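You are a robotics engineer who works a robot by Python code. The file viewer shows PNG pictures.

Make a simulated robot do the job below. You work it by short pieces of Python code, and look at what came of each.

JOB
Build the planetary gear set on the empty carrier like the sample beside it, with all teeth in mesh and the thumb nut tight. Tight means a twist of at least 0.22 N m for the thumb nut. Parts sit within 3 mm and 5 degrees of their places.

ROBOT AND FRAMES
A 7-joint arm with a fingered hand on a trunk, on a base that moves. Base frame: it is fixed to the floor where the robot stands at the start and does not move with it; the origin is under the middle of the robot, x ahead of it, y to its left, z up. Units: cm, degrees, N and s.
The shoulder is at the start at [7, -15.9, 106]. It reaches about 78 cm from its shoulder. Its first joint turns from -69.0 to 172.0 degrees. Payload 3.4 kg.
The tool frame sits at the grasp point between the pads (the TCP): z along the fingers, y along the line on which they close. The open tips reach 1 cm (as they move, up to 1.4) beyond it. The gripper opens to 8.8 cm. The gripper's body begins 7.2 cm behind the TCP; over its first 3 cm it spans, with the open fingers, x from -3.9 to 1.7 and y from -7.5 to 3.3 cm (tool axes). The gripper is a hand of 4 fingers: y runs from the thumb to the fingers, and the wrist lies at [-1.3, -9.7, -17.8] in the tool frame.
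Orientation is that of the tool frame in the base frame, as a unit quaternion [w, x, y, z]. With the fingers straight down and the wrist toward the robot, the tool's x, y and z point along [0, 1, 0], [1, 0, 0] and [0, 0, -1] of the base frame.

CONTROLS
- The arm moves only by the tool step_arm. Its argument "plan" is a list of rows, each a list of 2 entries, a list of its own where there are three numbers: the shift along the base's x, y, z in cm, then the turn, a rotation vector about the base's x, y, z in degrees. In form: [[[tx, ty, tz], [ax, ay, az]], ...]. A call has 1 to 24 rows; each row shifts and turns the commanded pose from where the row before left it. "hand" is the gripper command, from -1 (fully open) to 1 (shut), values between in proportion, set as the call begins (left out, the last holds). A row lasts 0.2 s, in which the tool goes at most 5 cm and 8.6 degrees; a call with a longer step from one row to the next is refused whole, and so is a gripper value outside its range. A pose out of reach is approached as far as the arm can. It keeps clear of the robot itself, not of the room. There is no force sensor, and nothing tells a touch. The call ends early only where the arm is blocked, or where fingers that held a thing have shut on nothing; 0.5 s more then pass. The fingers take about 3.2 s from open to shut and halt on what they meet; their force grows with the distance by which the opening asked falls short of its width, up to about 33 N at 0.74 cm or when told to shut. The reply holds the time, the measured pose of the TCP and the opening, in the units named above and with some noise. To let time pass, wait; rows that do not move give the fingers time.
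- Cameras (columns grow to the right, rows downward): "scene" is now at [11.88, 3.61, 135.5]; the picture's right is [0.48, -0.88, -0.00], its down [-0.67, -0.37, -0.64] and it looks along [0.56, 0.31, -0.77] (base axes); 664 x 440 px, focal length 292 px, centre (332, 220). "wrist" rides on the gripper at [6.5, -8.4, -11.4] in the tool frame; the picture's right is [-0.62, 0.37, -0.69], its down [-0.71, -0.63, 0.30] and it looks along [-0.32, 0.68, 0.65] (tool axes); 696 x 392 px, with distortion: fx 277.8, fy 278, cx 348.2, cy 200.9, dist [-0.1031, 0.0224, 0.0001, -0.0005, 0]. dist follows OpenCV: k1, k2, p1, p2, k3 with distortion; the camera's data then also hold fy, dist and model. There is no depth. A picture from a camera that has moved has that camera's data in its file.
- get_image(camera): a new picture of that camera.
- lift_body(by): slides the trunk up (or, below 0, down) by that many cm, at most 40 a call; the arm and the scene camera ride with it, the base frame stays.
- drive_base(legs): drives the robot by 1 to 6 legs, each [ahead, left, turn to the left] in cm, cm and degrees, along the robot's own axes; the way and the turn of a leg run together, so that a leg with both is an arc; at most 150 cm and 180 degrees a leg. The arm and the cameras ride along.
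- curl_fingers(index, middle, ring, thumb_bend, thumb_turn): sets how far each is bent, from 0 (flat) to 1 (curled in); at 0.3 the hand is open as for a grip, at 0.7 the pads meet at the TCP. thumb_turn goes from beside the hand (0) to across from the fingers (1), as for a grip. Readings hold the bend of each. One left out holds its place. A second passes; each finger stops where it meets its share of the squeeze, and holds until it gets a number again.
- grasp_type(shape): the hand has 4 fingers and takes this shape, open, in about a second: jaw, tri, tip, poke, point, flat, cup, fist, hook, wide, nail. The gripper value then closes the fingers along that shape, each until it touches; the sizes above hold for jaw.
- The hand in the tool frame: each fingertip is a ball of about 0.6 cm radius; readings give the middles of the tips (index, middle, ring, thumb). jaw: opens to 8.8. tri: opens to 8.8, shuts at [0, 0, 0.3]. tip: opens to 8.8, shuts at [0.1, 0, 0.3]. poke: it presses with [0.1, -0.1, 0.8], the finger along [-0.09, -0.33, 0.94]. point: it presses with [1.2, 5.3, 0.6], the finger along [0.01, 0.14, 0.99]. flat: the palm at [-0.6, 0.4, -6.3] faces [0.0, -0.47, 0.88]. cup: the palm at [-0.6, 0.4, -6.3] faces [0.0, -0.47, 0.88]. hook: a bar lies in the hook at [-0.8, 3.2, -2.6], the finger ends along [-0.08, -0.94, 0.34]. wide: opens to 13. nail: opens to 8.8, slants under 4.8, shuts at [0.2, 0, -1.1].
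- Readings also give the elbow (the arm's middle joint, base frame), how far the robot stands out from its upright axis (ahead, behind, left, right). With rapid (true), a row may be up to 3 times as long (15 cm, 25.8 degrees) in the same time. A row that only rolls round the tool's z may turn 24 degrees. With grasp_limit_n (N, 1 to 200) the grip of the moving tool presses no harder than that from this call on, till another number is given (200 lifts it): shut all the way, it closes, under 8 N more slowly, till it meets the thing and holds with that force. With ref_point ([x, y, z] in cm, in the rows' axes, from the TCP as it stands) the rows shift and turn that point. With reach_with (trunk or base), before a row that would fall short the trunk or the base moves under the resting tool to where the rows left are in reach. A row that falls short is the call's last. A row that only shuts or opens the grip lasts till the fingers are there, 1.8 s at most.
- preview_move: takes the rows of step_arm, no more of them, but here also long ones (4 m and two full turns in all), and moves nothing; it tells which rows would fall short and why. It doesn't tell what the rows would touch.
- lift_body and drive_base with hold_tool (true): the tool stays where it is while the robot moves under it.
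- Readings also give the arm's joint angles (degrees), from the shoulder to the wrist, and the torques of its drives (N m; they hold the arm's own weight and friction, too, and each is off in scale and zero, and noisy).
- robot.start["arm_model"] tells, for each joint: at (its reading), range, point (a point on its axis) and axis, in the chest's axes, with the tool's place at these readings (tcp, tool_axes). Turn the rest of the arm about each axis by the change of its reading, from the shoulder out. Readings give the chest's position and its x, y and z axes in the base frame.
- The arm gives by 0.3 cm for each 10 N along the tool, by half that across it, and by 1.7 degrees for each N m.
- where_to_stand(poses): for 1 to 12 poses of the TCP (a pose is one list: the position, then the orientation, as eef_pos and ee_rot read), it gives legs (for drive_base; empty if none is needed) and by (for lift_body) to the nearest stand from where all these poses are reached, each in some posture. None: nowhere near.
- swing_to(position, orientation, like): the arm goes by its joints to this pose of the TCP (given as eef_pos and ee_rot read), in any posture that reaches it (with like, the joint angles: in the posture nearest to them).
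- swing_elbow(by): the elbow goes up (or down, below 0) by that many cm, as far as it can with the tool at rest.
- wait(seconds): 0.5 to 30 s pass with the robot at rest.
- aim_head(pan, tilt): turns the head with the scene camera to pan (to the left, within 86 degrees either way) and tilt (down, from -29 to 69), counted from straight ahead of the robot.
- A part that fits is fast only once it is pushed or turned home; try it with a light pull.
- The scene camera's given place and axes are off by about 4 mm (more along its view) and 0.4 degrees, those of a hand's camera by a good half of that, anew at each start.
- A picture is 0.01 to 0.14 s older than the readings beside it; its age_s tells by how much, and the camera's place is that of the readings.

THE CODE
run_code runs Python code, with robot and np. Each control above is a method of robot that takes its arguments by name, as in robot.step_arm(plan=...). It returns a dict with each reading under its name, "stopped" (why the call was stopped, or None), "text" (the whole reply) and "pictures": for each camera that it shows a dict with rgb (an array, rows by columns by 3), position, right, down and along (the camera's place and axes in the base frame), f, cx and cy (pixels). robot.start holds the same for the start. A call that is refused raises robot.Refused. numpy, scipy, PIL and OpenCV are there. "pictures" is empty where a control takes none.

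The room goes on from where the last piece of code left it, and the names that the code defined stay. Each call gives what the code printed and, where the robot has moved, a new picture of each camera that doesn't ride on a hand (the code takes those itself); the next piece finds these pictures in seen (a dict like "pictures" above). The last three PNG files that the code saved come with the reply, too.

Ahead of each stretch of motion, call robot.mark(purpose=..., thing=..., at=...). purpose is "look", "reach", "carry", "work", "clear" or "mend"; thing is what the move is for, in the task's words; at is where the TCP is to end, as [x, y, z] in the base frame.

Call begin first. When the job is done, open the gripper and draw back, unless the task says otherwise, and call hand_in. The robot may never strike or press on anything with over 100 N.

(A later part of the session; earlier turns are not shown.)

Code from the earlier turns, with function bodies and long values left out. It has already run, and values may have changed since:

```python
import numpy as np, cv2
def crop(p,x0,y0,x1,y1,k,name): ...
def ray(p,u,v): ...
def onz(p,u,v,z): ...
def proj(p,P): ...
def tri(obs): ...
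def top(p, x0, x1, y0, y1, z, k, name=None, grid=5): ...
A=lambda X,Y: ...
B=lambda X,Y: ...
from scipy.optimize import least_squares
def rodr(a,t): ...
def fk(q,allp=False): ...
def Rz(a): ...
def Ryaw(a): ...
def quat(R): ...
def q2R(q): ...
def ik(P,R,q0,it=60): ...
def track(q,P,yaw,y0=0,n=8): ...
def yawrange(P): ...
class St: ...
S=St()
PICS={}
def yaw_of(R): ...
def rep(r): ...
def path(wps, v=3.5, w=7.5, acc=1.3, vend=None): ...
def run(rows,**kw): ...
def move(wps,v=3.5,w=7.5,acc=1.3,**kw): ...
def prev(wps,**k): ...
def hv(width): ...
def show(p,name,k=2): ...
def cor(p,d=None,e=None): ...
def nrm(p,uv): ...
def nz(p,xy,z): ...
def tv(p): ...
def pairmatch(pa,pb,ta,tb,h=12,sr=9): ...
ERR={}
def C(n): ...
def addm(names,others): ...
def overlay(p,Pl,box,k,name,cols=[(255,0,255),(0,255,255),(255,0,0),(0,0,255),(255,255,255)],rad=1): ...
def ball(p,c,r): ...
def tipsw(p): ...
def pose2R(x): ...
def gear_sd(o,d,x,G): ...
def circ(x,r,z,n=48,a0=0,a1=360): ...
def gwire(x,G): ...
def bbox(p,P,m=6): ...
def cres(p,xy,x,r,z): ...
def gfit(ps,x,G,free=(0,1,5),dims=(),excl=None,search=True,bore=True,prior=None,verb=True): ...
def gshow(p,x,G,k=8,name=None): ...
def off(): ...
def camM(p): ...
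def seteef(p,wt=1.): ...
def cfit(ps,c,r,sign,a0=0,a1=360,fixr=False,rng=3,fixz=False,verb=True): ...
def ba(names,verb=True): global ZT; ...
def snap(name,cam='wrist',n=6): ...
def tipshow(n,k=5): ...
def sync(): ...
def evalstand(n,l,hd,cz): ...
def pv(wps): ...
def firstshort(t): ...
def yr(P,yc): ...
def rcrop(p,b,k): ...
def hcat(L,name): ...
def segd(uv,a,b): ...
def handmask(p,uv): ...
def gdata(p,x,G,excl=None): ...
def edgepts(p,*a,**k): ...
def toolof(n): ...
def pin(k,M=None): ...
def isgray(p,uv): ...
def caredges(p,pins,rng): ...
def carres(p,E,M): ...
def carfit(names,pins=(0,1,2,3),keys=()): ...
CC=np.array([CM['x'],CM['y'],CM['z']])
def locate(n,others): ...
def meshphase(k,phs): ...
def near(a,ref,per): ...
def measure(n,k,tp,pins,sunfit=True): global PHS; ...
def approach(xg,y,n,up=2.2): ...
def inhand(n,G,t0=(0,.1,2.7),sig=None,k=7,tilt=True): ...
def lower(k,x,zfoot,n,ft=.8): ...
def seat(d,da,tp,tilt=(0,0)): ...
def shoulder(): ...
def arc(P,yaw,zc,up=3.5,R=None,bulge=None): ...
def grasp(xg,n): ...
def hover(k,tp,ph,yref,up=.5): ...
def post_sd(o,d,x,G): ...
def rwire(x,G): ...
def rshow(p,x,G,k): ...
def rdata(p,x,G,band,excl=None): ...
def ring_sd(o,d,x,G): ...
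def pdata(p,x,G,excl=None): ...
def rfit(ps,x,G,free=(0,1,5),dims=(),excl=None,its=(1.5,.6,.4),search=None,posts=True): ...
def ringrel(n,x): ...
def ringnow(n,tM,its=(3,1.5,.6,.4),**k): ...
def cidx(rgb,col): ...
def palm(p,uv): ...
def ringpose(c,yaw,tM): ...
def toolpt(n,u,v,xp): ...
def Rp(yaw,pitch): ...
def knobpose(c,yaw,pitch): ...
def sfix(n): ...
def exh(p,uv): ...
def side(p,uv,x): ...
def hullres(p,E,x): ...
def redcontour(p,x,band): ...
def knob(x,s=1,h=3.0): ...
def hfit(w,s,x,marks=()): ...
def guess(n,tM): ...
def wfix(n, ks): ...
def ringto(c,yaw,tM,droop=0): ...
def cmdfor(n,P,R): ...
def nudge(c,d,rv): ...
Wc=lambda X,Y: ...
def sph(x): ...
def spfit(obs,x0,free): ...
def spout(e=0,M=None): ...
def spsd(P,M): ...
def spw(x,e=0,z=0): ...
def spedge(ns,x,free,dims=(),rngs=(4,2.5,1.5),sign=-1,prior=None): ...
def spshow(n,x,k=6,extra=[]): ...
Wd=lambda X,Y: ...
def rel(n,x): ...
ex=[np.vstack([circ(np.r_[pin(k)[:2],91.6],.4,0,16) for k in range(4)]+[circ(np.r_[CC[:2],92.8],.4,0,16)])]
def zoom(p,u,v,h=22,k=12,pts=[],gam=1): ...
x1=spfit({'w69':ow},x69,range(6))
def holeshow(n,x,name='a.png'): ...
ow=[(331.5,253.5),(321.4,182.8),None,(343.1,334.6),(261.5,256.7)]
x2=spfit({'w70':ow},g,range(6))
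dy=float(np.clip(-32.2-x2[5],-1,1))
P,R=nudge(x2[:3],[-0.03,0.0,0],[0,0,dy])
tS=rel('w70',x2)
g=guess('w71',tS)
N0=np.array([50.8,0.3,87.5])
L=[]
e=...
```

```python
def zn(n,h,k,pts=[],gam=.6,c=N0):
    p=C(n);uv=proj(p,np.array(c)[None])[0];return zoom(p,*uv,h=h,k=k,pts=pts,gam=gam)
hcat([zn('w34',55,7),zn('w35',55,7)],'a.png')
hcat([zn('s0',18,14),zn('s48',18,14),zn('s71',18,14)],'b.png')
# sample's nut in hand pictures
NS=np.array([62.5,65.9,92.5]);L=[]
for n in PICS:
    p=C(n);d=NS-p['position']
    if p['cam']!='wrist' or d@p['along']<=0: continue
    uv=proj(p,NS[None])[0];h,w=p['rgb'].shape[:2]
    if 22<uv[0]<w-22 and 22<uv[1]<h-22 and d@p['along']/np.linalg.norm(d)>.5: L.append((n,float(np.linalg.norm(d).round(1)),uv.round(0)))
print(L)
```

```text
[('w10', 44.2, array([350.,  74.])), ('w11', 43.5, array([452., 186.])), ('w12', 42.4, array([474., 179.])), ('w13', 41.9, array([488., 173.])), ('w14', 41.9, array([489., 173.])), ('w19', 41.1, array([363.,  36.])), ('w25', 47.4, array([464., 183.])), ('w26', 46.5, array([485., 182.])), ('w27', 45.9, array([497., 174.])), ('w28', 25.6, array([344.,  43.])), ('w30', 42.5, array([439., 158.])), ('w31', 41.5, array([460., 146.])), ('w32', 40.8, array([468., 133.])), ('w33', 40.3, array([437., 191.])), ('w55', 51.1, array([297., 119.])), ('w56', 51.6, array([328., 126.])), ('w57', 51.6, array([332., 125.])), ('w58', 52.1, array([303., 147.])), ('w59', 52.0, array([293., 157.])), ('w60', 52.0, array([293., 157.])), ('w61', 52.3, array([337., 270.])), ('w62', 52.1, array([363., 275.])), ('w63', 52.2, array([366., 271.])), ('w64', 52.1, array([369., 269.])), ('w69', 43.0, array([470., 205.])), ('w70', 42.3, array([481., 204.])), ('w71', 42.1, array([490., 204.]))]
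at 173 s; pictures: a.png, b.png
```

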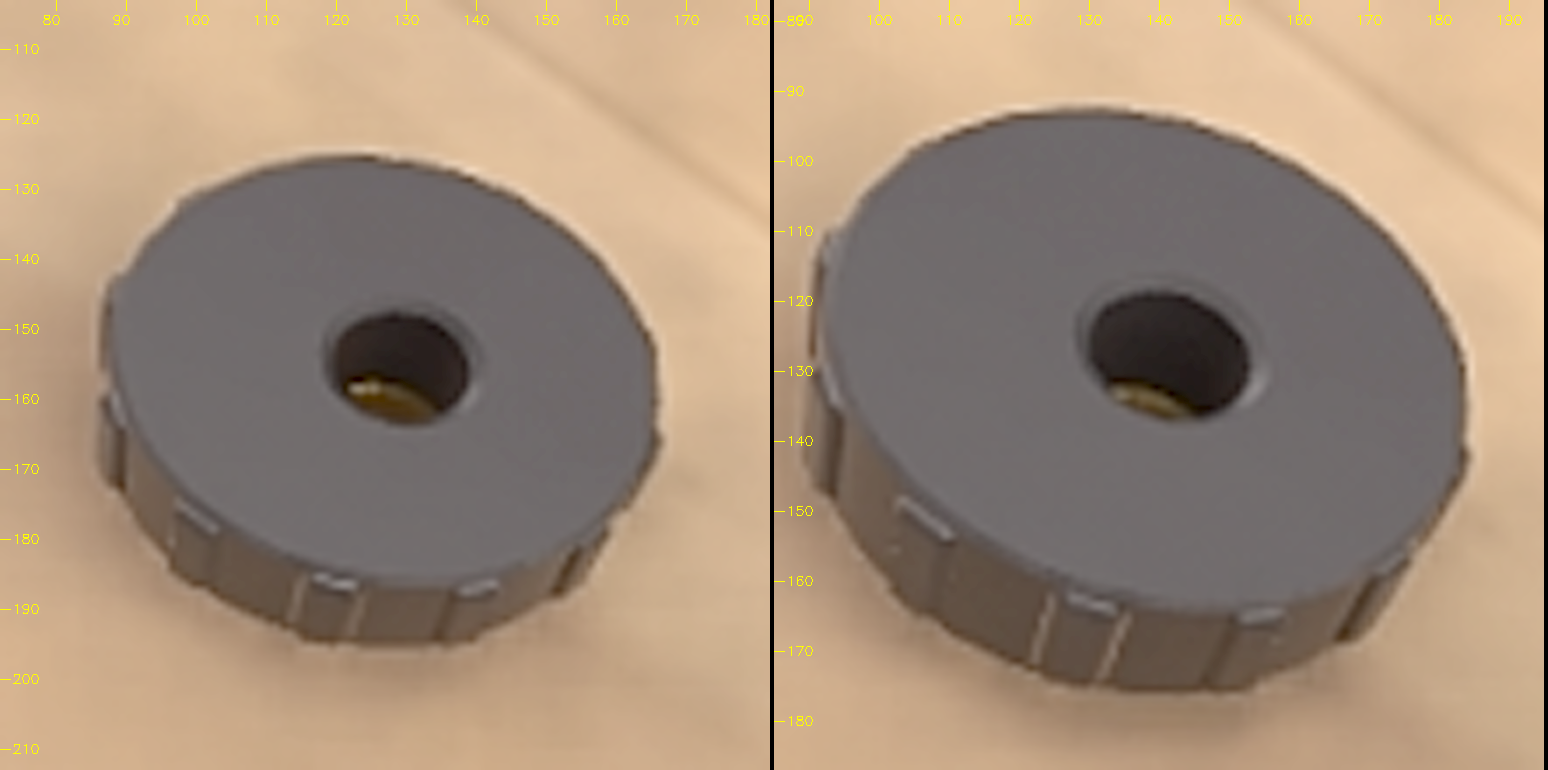

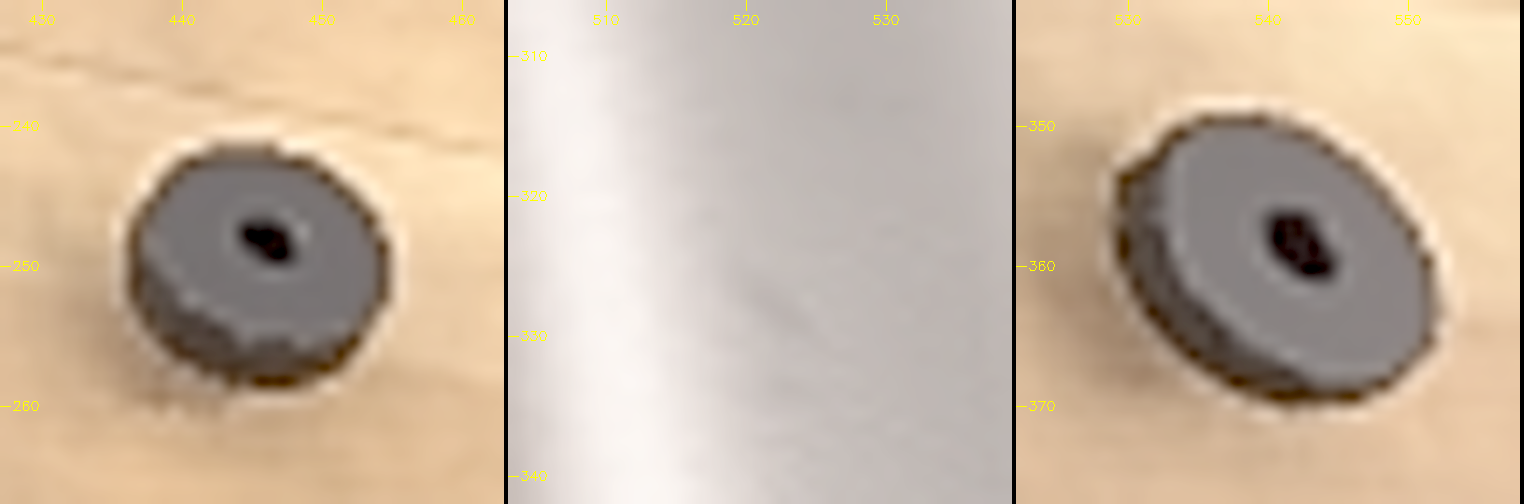

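```python
obs={'w34':(129.4,155.0),'w35':(141.7,126.9),'s0':(446.1,248.1),'s71':(542.4,358.5)}
def trif(obs,x0):
    o=least_squares(lambda x:np.concatenate([(proj(C(n),x[None])[0]-uv) for n,uv in obs.items()]),x0);print(o.x,o.fun);return o.x
trif({k:obs[k] for k in('w34','w35')},N0);trif({k:obs[k] for k in('s0','s71')},N0);Nn=trif(obs,N0)
v=cfit([C('w34'),C('w35')],Nn,1.8,-1,rng=5)
v2=cfit([C('w34'),C('w35')],Nn,.43,1,rng=3)
pts=[circ(Nn,1.75,0),circ(Nn,1.8,-1.2),circ(Nn,.43,-.1)]
hcat([zn('w34',55,7,pts),zn('w35',55,7,pts)],'a.png')
hcat([zn('w28',36,8,c=NS),zn('w10',24,12,c=NS),zn('w19',24,12,c=NS)],'b.png')
hcat([zn(n,20,12,c=NS) for n in('w55','w58','w62')],'c.png')
for y in (30,60,90,105,120,140):
    print(y,pv([(S.P+[0,0,5],104),([51,20,96],(104+y)/2),([50.8,.3,92],y),([50.8,.3,87.5],y)])[:330])
```

```text
[50.81  0.33 87.94] [-0.78 -0.38  0.66  0.33]
[50.73  0.33 88.16] [ 0.13 -0.11 -0.11  0.12]
[50.75  0.29 88.06] [-0.82 -0.29  0.73  0.19  0.2   0.16 -0.2   0.19]
circle [50.77  0.3  88.1   1.73] [53, 51] med 0.45
circle [50.76  0.29 87.98  0.45] [60, 59] med 0.30
30 would fall short: row 2, 3 (row 2: joint 4 at its end (1 is at the shoulder); short by 2.4 cm and 5.0 degrees; another posture of the arm reaches the last pose; with reach_with the robot looks for a place from which the rows are in reach)
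60 every row is in reach
90 every row is in reach
105 every row is in reach
120 every row is in reach
140 every row is in reach
at 173 s; pictures: scene, a.png, b.png, c.png
```

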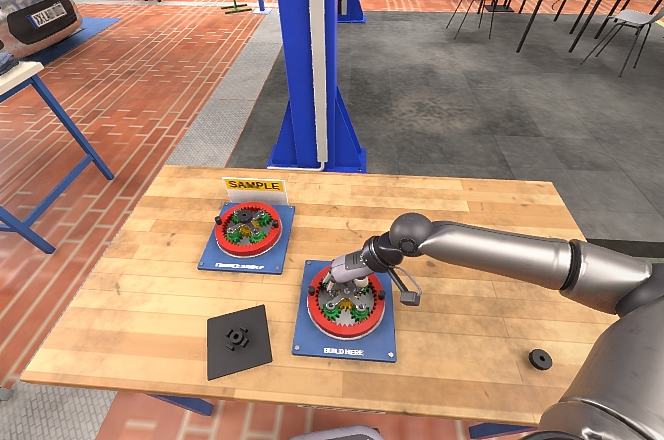

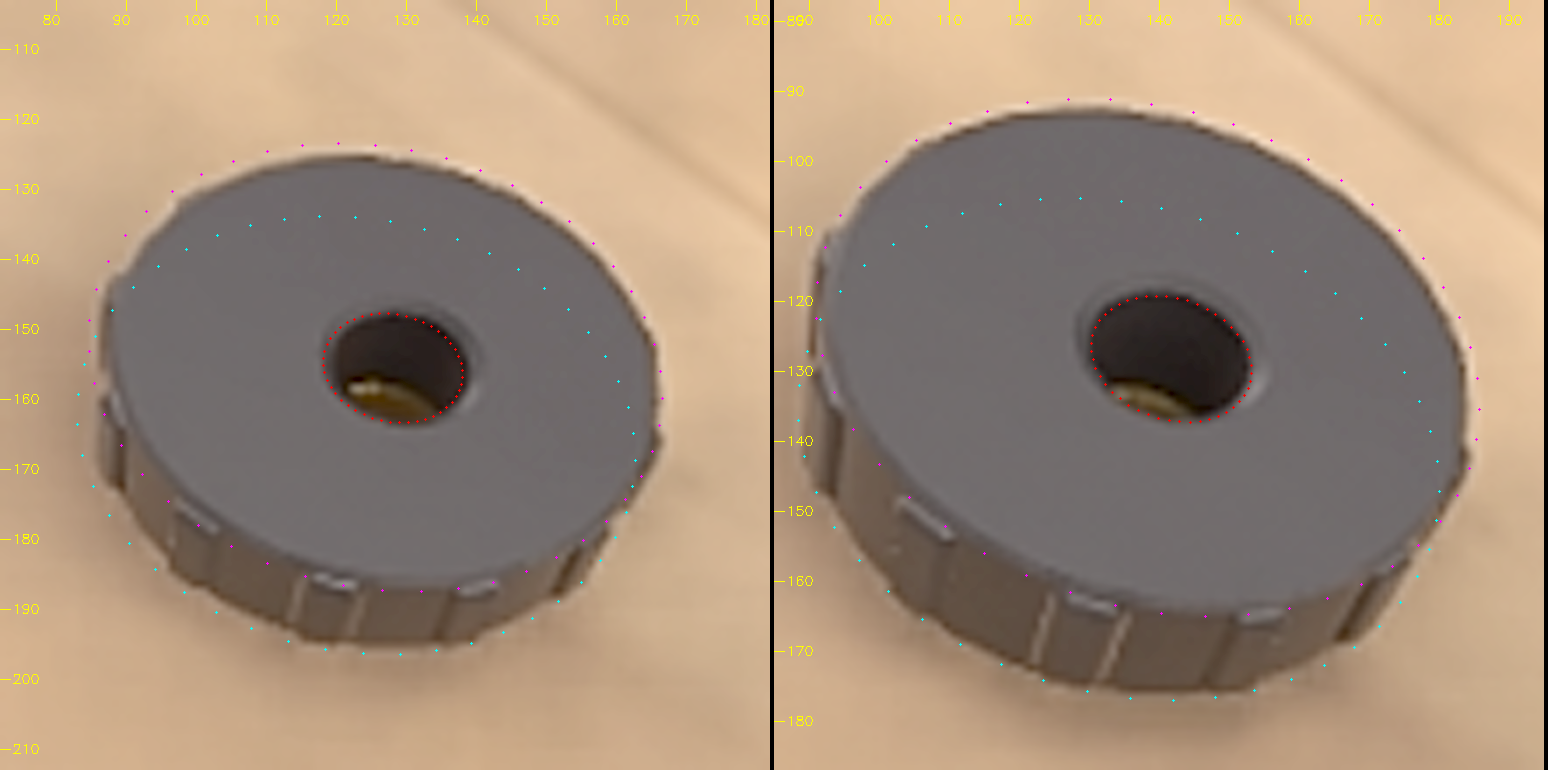

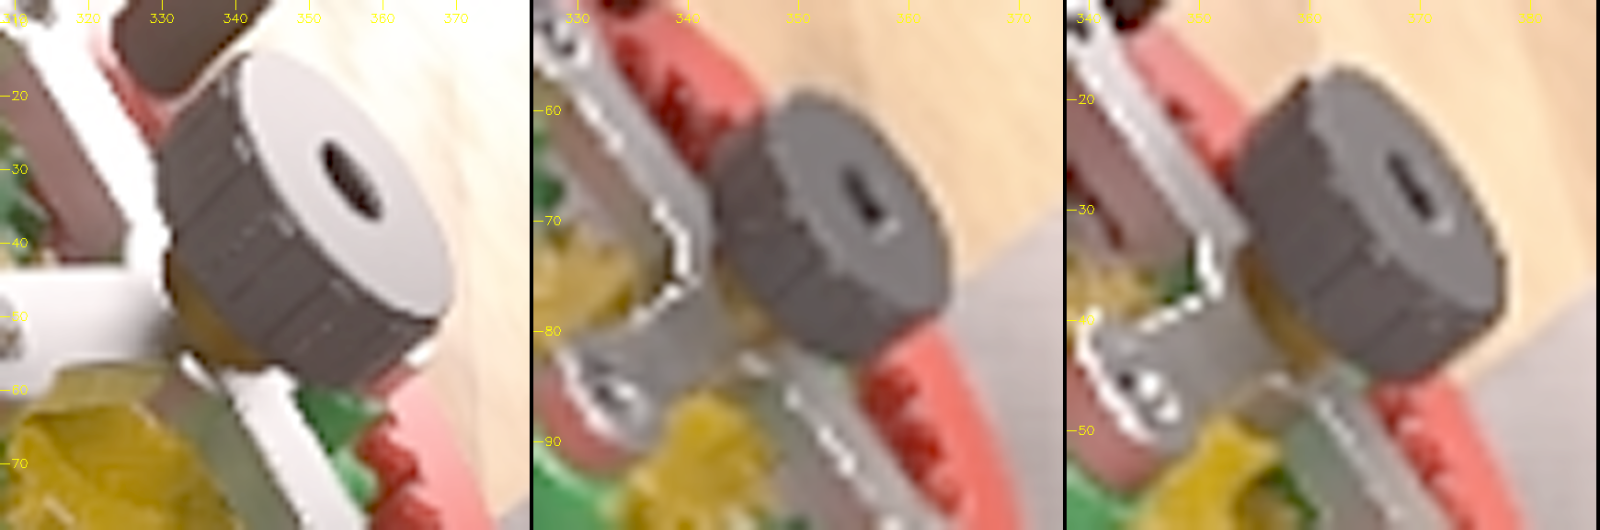

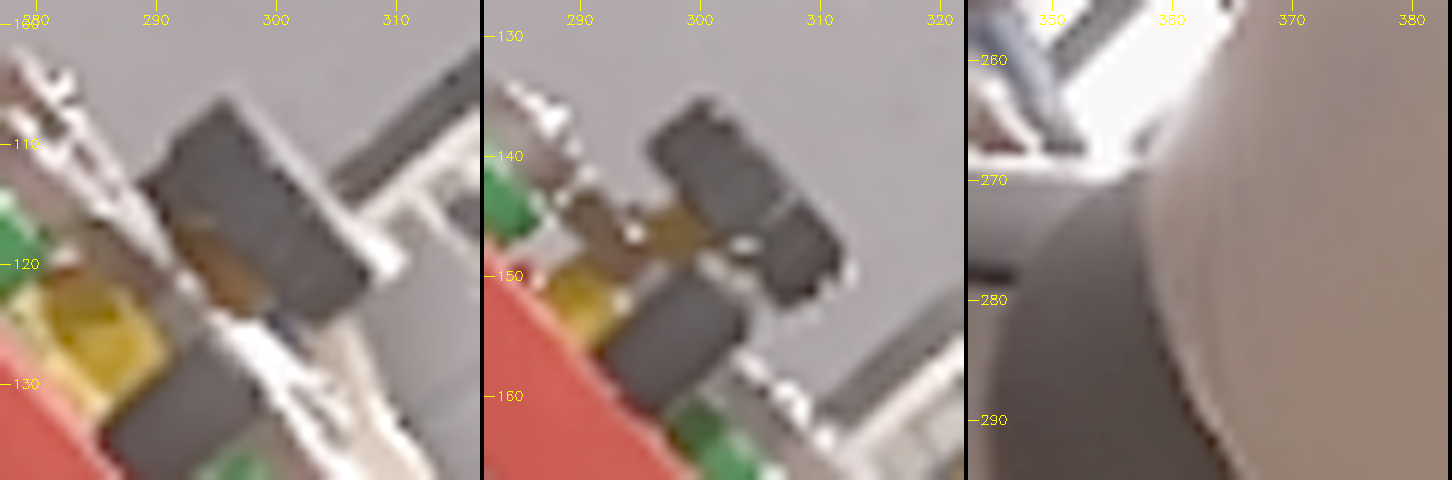

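```python
PC=np.r_[CC[:2],94.0]
for y in (130,150,170,190,210,230,250,270):
    print(y,pv([(PC,104),(PC,(104+y)/2),(PC,y)])[:200])
for y in (0,-20,-40,-60,-80,-100):
    print(y,pv([(PC,104),(PC,(104+y)/2),(PC,y)])[:200])
for y in (150,160,170,180):
    print('nut',y,pv([(S.P+[0,0,5],104),([52,20,96],(104+y)/2),([50.8,.3,92],y),([50.8,.3,87.5],y)])[:200])
print(robot.start['arm_model'])
print(S.r.keys())
```

```text
130 every row is in reach
150 every row is in reach
170 every row is in reach
190 every row is in reach
210 every row is in reach
230 every row is in reach
250 every row is in reach
270 every row is in reach
0 every row is in reach
-20 every row is in reach
-40 every row is in reach
-60 every row is in reach
-80 every row is in reach
-100 every row is in reach
nut 150 every row is in reach
nut 160 every row is in reach
nut 170 every row is in reach
nut 180 every row is in reach
{'at': [161.15, -19.35, -47.28, 105.8, -118.21, 56.43, 114.64], 'range': [[-66.0, 170.0], [-23.0, 147.0], [-147.0, 147.0], [2.0, 144.0], [-164.0, 164.0], [-115.0, 115.0], [-172.0, 172.0]], 'point': [[6.96, -9.12, 0.04], [6.96, -15.79, 0.04], [9.52, -13.0, 7.53], [17.54, -8.48, 25.05], [24.65, -15.19, 25.35], [36.78, -30.24, 20.75], [40.1, -30.25, 16.35]], 'axis': [[0.0, -1.0, 0.0009], [0.9465, -0.0003, -0.3227], [0.3045, 0.3321, 0.8928], [0.6228, 0.6397, -0.4504], [0.6105, -0.7574, -0.2315], [0.7255, 0.4176, 0.547], [0.6023, -0.0007, -0.7983]], 'slides': [False, False, False, False, False, False, False], 'tcp': [46.48, -29.0, 2.97], 'tool_axes': [[-0.0002, 1.0, -0.001], [1.0, 0.0002, 0.0005], [0.0005, -0.001, -1.0]]}
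dict_keys(['stopped', 'text', 'time', 'eef_pos', 'ee_rot', 'width', 'shape', 'bend', 'fingertips', 'joint angles', 'joint torques', 'elbow', "joints allow a turn about the tool's z of", 'trunk travel left (down, up)', 'robot x, y, heading', 'stands out', 'chest position', 'chest axes', 'head pan, tilt', 'pictures'])
at 173 s; pictures: scene
```

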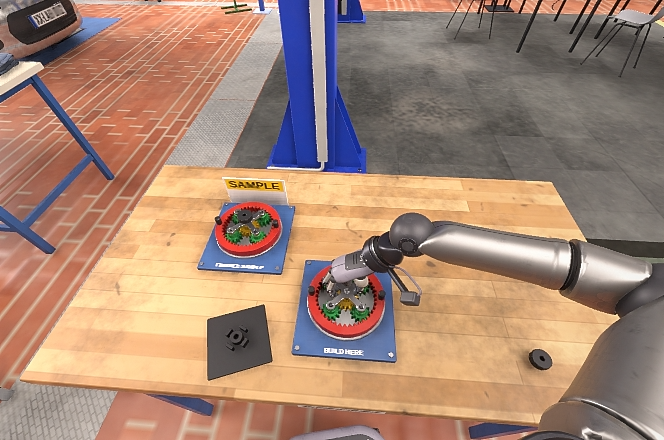

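```python
print(S.r["joints allow a turn about the tool's z of"])
move([(S.P+[0.02,0,-.2],None)],v=.3,acc=.3)
snap('w72')
robot.mark(purpose='clear',thing='spider plate',at=[51.4,38.0,96])
run([[[0,0,0],[0,0,0]]],hand=hv(3.6))
NUT=np.array([50.76,0.30,88.08])
robot.mark(purpose='reach',thing='thumb nut',at=[50.76,0.3,87.75])
W=arc(NUT+[0,0,2.4],104,96.5,3.0)
print(pv(W[::2]+[W[-1]]))
move(W,hand=hv(5.2))
snap('w73');snap('s73','scene');sfix('s73')
show(PICS['w73'],'a.png')
pts=[circ(NUT,1.7,0),circ(NUT,1.76,-1.2),circ(NUT,.43,-.1)]
hcat([zn('w73',55,7,pts),zn('s73',55,7,c=CC+[0,0,3],gam=1)],'b.png')
holeshow('w72',guess('w72',tS),'c.png')
```

```text
[160.0, -170.0]
t 173.2 stop None pos [51.44, 38.03, 91.41] err [ 0.06 -0.03  0.14] yaw 104.9 roterr [ 0.11 -0.29 -0.01] w 2.62
   q [83.8, 64.5, 83.0, 123.4, -82.0, -46.6, -28.1] tau [8.08, 0.24, 4.85, 0.69, 0.05, 0.56, -0.2] elbow [49.79, 0.5, 114.32] chest z 116.09
   tips [[0.72, 1.85, 0.35], [-0.64, 1.9, 0.34], [-1.97, -0.26, -5.63], [-0.04, -1.92, 0.19]]
t 174.6 stop None pos [51.46, 38.04, 91.39] err [ 0.08 -0.02  0.12] yaw 104.9 roterr [ 0.11 -0.29 -0.01] w 3.46
   q [83.8, 64.5, 83.0, 123.4, -82.1, -46.6, -28.2] tau [8.21, 0.71, 5.09, 1.14, 0.17, 0.4, -0.13] elbow [49.79, 0.5, 114.32] chest z 116.09
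   tips [[0.79, 2.41, 0.43], [-0.76, 2.44, 0.4], [-2.13, -0.66, -4.68], [0.03, -2.41, 0.14]]
every row is in reach
t 179.2 stop None pos [50.79, 0.17, 90.72] err [ 0.03 -0.13  0.24] yaw 104.4 roterr [ 0.01 -0.11  0.36] w 5.07
   q [87.1, 121.0, 77.5, 108.2, -55.7, -79.5, -100.6] tau [0.07, 0.14, 4.95, 0.15, 0.38, -0.05, -0.1] elbow [25.97, -11.89, 116.34] chest z 116.13
   tips [[0.72, 3.24, 0.39], [-0.7, 3.02, 0.44], [-2.13, -0.66, -4.68], [-0.04, -3.17, 0.25]]
sfix [-0.02  0.01 -0.01 -0.02 -0.   -0.  ] 1572
[[331.43 253.78]
 [321.42 182.69]
 [378.97 251.46]
 [343.17 334.49]
 [261.48 256.64]]
at 179 s; pictures: scene, a.png, b.png, c.png
```

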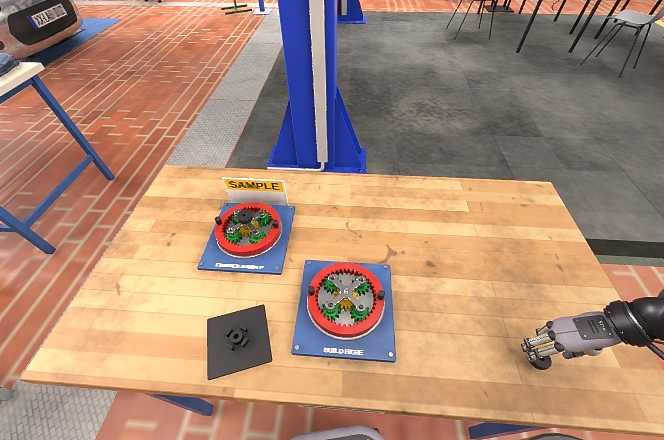

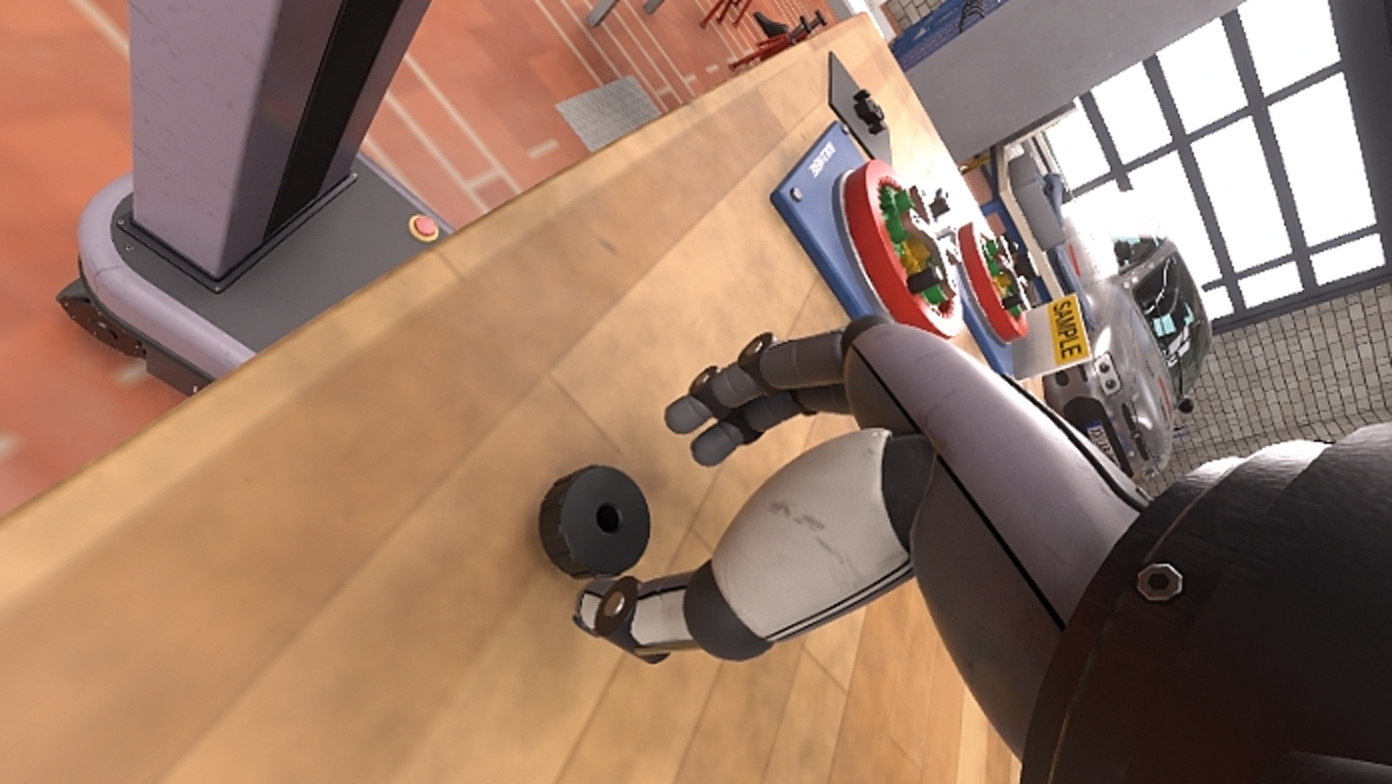

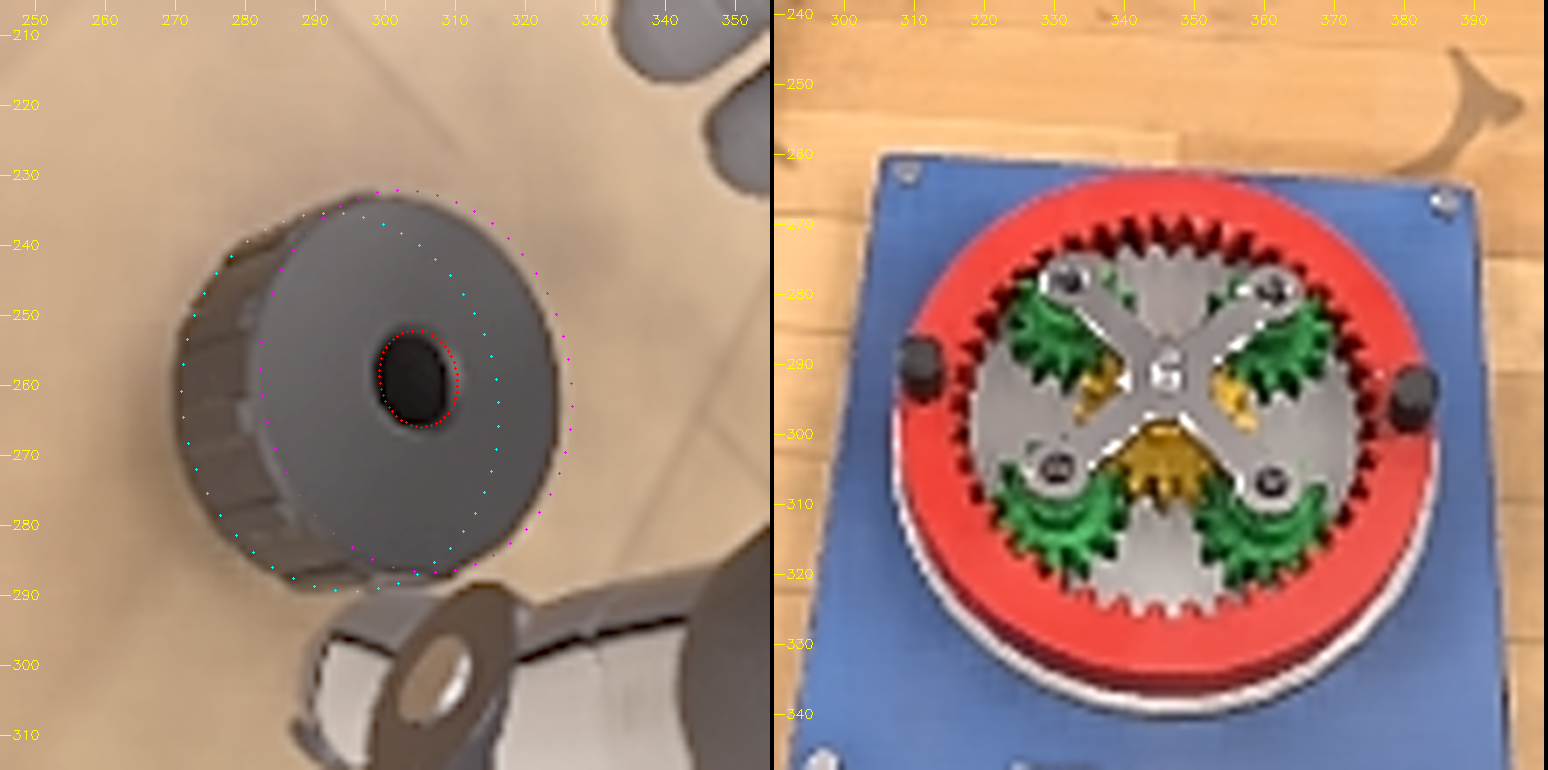

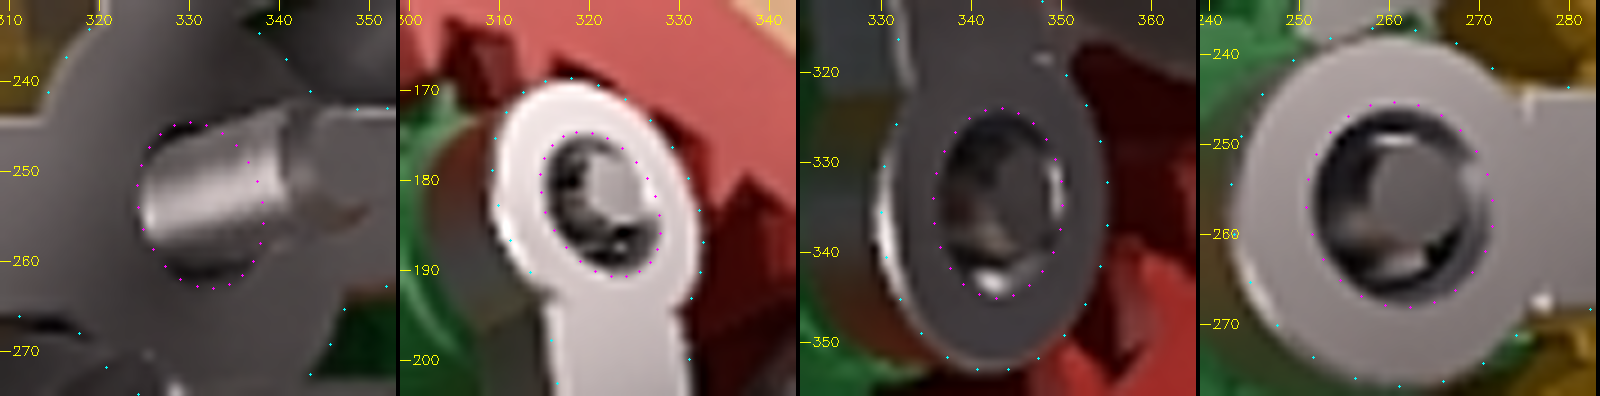

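```python
p=C('w73')
X=onz(p,304.1,259.0,88.05);print(X,toolof('w73')[0])
Pm=toolof('w73')[0]
tgt=np.r_[(X[:2]+NUT[:2])/2,87.72]
d=tgt-Pm;print(d)
d[2]=87.72-0.15-S.P[2]
move([(S.P+[d[0],d[1],-1],None),(S.P+d,None)],v=1.2,acc=.6)
snap('w74')
hcat([zn('w74',75,6,pts)],'a.png')
```

```text
[50.7   0.21 88.05] [50.79  0.17 90.72]
[-0.06  0.08 -3.  ]
t 180.6 stop None pos [50.7, 0.32, 87.71] err [ 0.   -0.06  0.14] yaw 104.4 roterr [ 0.01 -0.11  0.36] w 5.07
   q [87.1, 119.1, 71.9, 106.5, -56.2, -74.8, -103.5] tau [0.27, 0.51, 4.59, 0.58, 0.34, -0.07, -0.21] elbow [27.12, -12.1, 115.76] chest z 116.13
   tips [[0.72, 3.24, 0.39], [-0.7, 3.02, 0.44], [-2.13, -0.66, -4.68], [-0.04, -3.17, 0.25]]
at 181 s; pictures: scene, a.png
```

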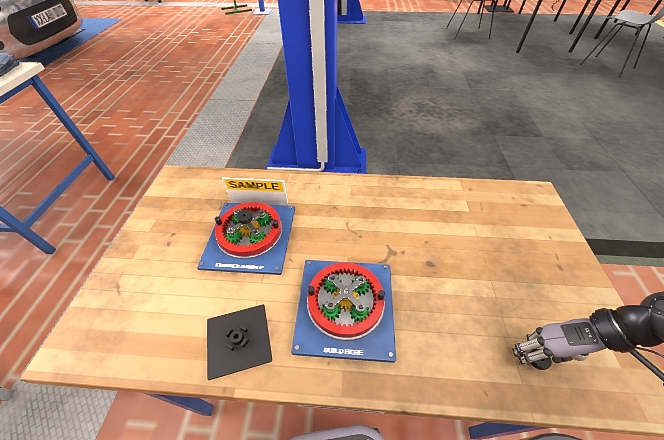

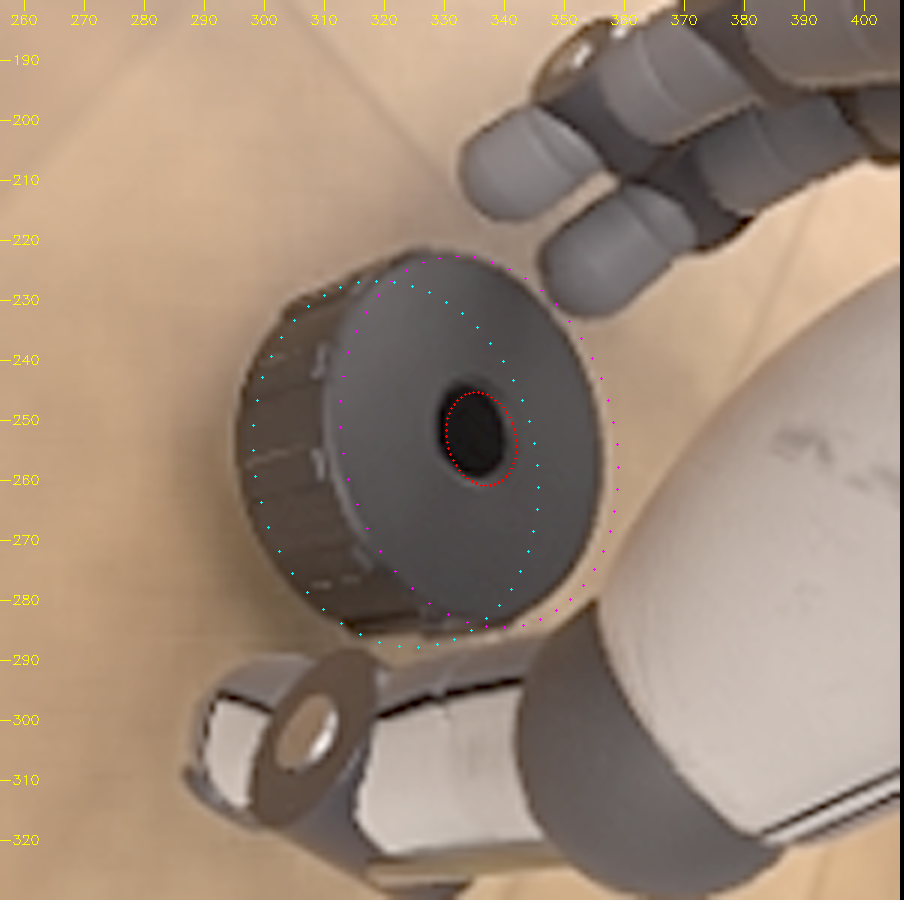

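```python
run([[[0,0,0],[0,0,0]]],hand=hv(2.8),grasp_limit_n=14)
snap('w75')
hcat([zn('w75',75,6,pts)],'a.png')
```

```text
t 182.3 stop None pos [50.67, 0.32, 87.72] err [-0.03 -0.06  0.15] yaw 104.4 roterr [ 0.01 -0.11  0.36] w 2.82
   q [87.1, 119.2, 71.9, 106.6, -56.3, -74.9, -103.5] tau [0.23, 0.39, 4.7, 0.57, 0.36, -0.11, -0.13] elbow [26.82, -11.91, 115.97] chest z 116.13
   tips [[0.61, 2.05, 0.35], [-0.78, 1.91, 0.25], [-2.15, -0.52, -5.07], [0.0, -2.07, 0.15]]
at 182 s; pictures: scene, a.png
```

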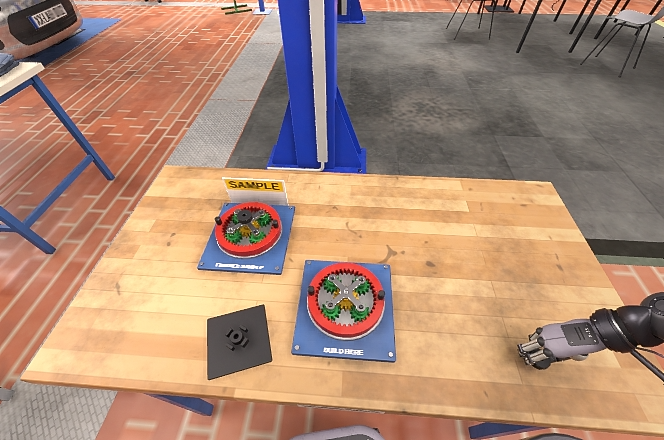

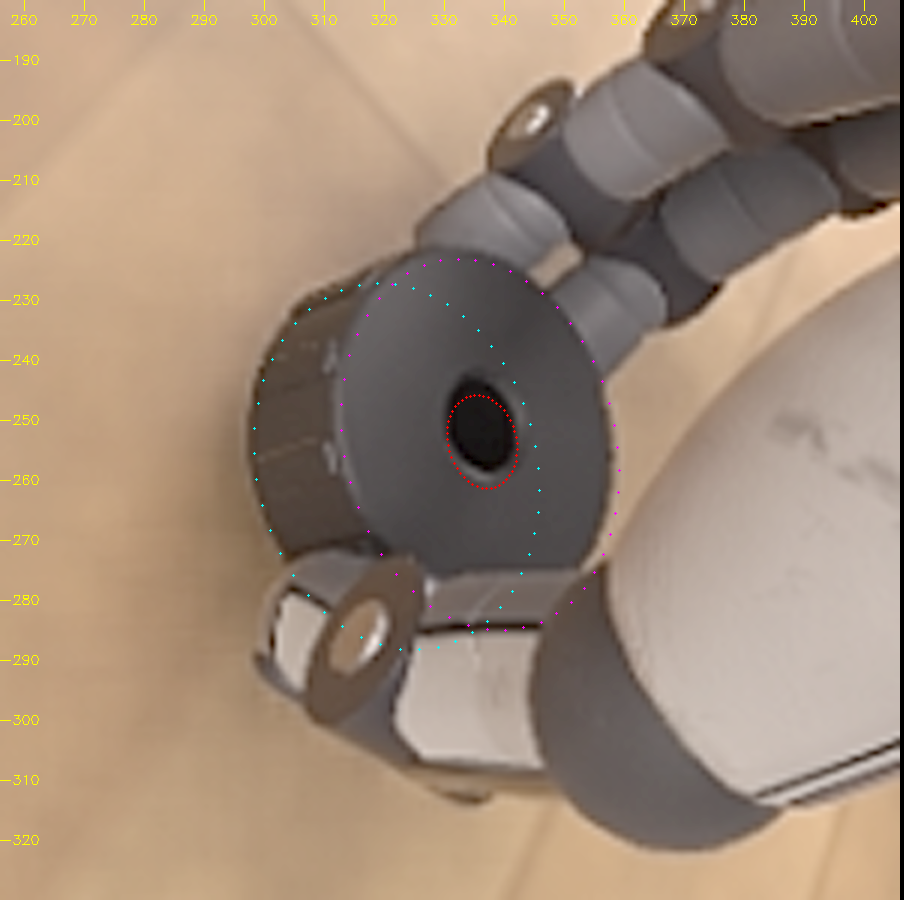

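```python
robot.mark(purpose='carry',thing='thumb nut onto the centre post',at=[51.41,37.87,94.3])
move([(S.P+[0,0,1.6],None)],v=.8,acc=.25,hand=hv(2.3),grasp_limit_n=14)
snap('w76');snap('s76','scene');sfix('s76')
def nutpts(c,rv=(0,0)):
    x=np.r_[c[:3],rv,0];return [circ(x,1.7,0),circ(x,1.76,-1.2),circ(x,.43,-.1),circ(x,.9,-2.13)]
P,R=toolof('w76');c=P+R@[0,0.05,-.35]
hcat([zn('w76',75,6,nutpts(c),c=c),zn('s76',30,12,nutpts(c),c=c)],'a.png')
```

```text
t 183.9 stop None pos [50.8, 0.3, 89.24] err [ 0.1  -0.08  0.07] yaw 104.4 roterr [ 0.01 -0.11  0.36] w 2.55
   q [87.1, 120.3, 74.9, 107.7, -56.1, -77.2, -101.9] tau [0.36, 0.25, 4.85, 0.47, 0.43, -0.08, -0.15] elbow [26.84, -11.88, 116.2] chest z 116.13
   tips [[0.64, 1.88, 0.35], [-0.78, 1.91, 0.25], [-2.08, -0.24, -5.52], [0.09, -2.04, 0.19]]
sfix [-0.02  0.02 -0.01 -0.03  0.   -0.01] 1564
at 184 s; pictures: scene, a.png
```

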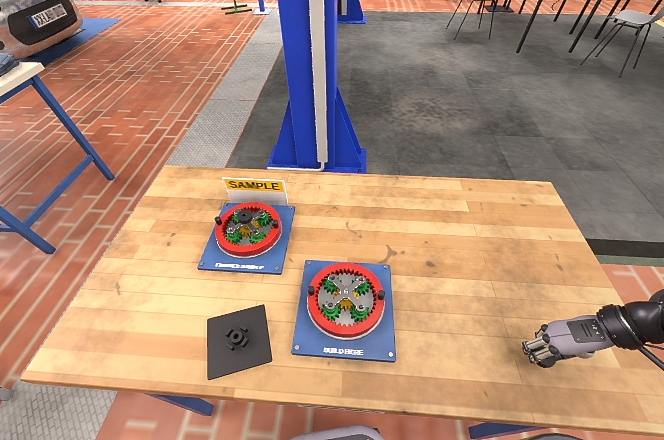

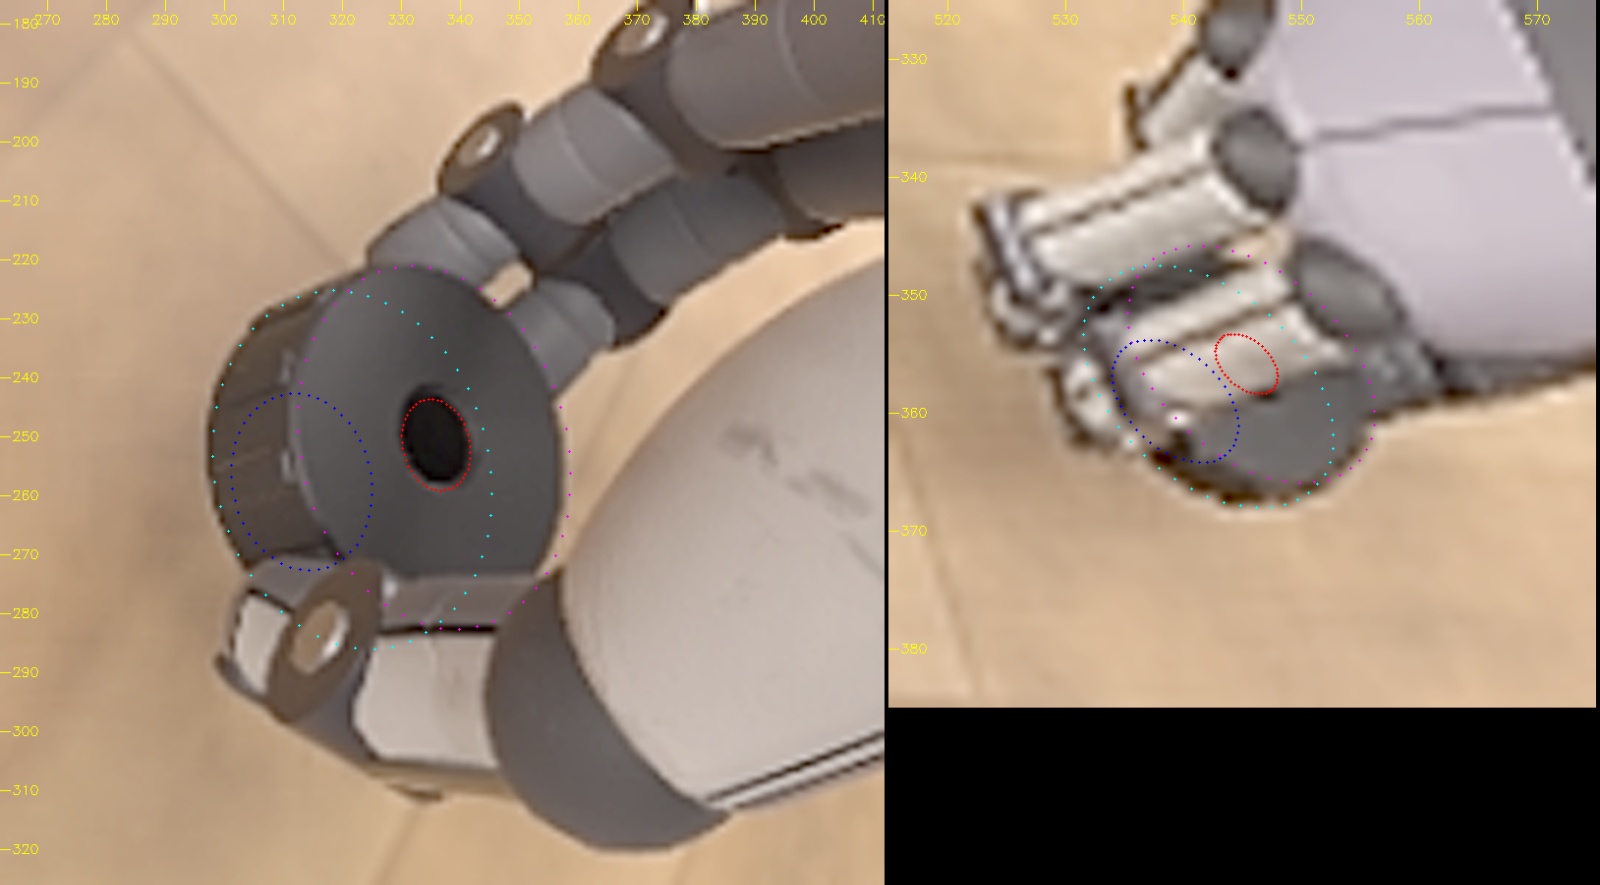

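```python
W=arc(np.r_[CC[:2]+[.05,0.03],95.2],175,97.5,3.0)
print(pv(W[::2]+[W[-1]]))
move(W)
snap('w77');snap('s77','scene');sfix('s77')
P,R=toolof('w77');c=P+R@[0.03,0.08,-.35];print(c)
post=[circ(np.r_[CC[:2],92.8],.4,0,16)]
show(PICS['w77'],'b.png')
XS=np.r_[CC[:2],91.5,0,0,-32.2]
hcat([zn('w77',100,4,nutpts(c)+[spw(XS)],c=c),zn('s77',33,12,nutpts(c)+post,c=c)],'a.png')
```

```text
every row is in reach
t 188.4 stop None pos [51.53, 37.82, 95.24] err [ 0.07 -0.08  0.04] yaw 175.1 roterr [0.42 0.23 0.06] w 2.56
   q [90.4, 43.7, 84.8, 99.8, -53.4, -88.4, -96.5] tau [11.42, 0.47, 5.18, 0.54, 0.45, 0.03, -0.09] elbow [53.71, 10.12, 115.61] chest z 115.64
   tips [[0.62, 1.96, 0.35], [-0.86, 1.9, 0.44], [-2.08, -0.24, -5.52], [0.09, -2.04, 0.19]]
sfix [-0.04  0.04 -0.01 -0.04 -0.01 -0.01] 1074
[51.45 37.79 95.59]
at 188 s; pictures: scene, b.png, a.png
```

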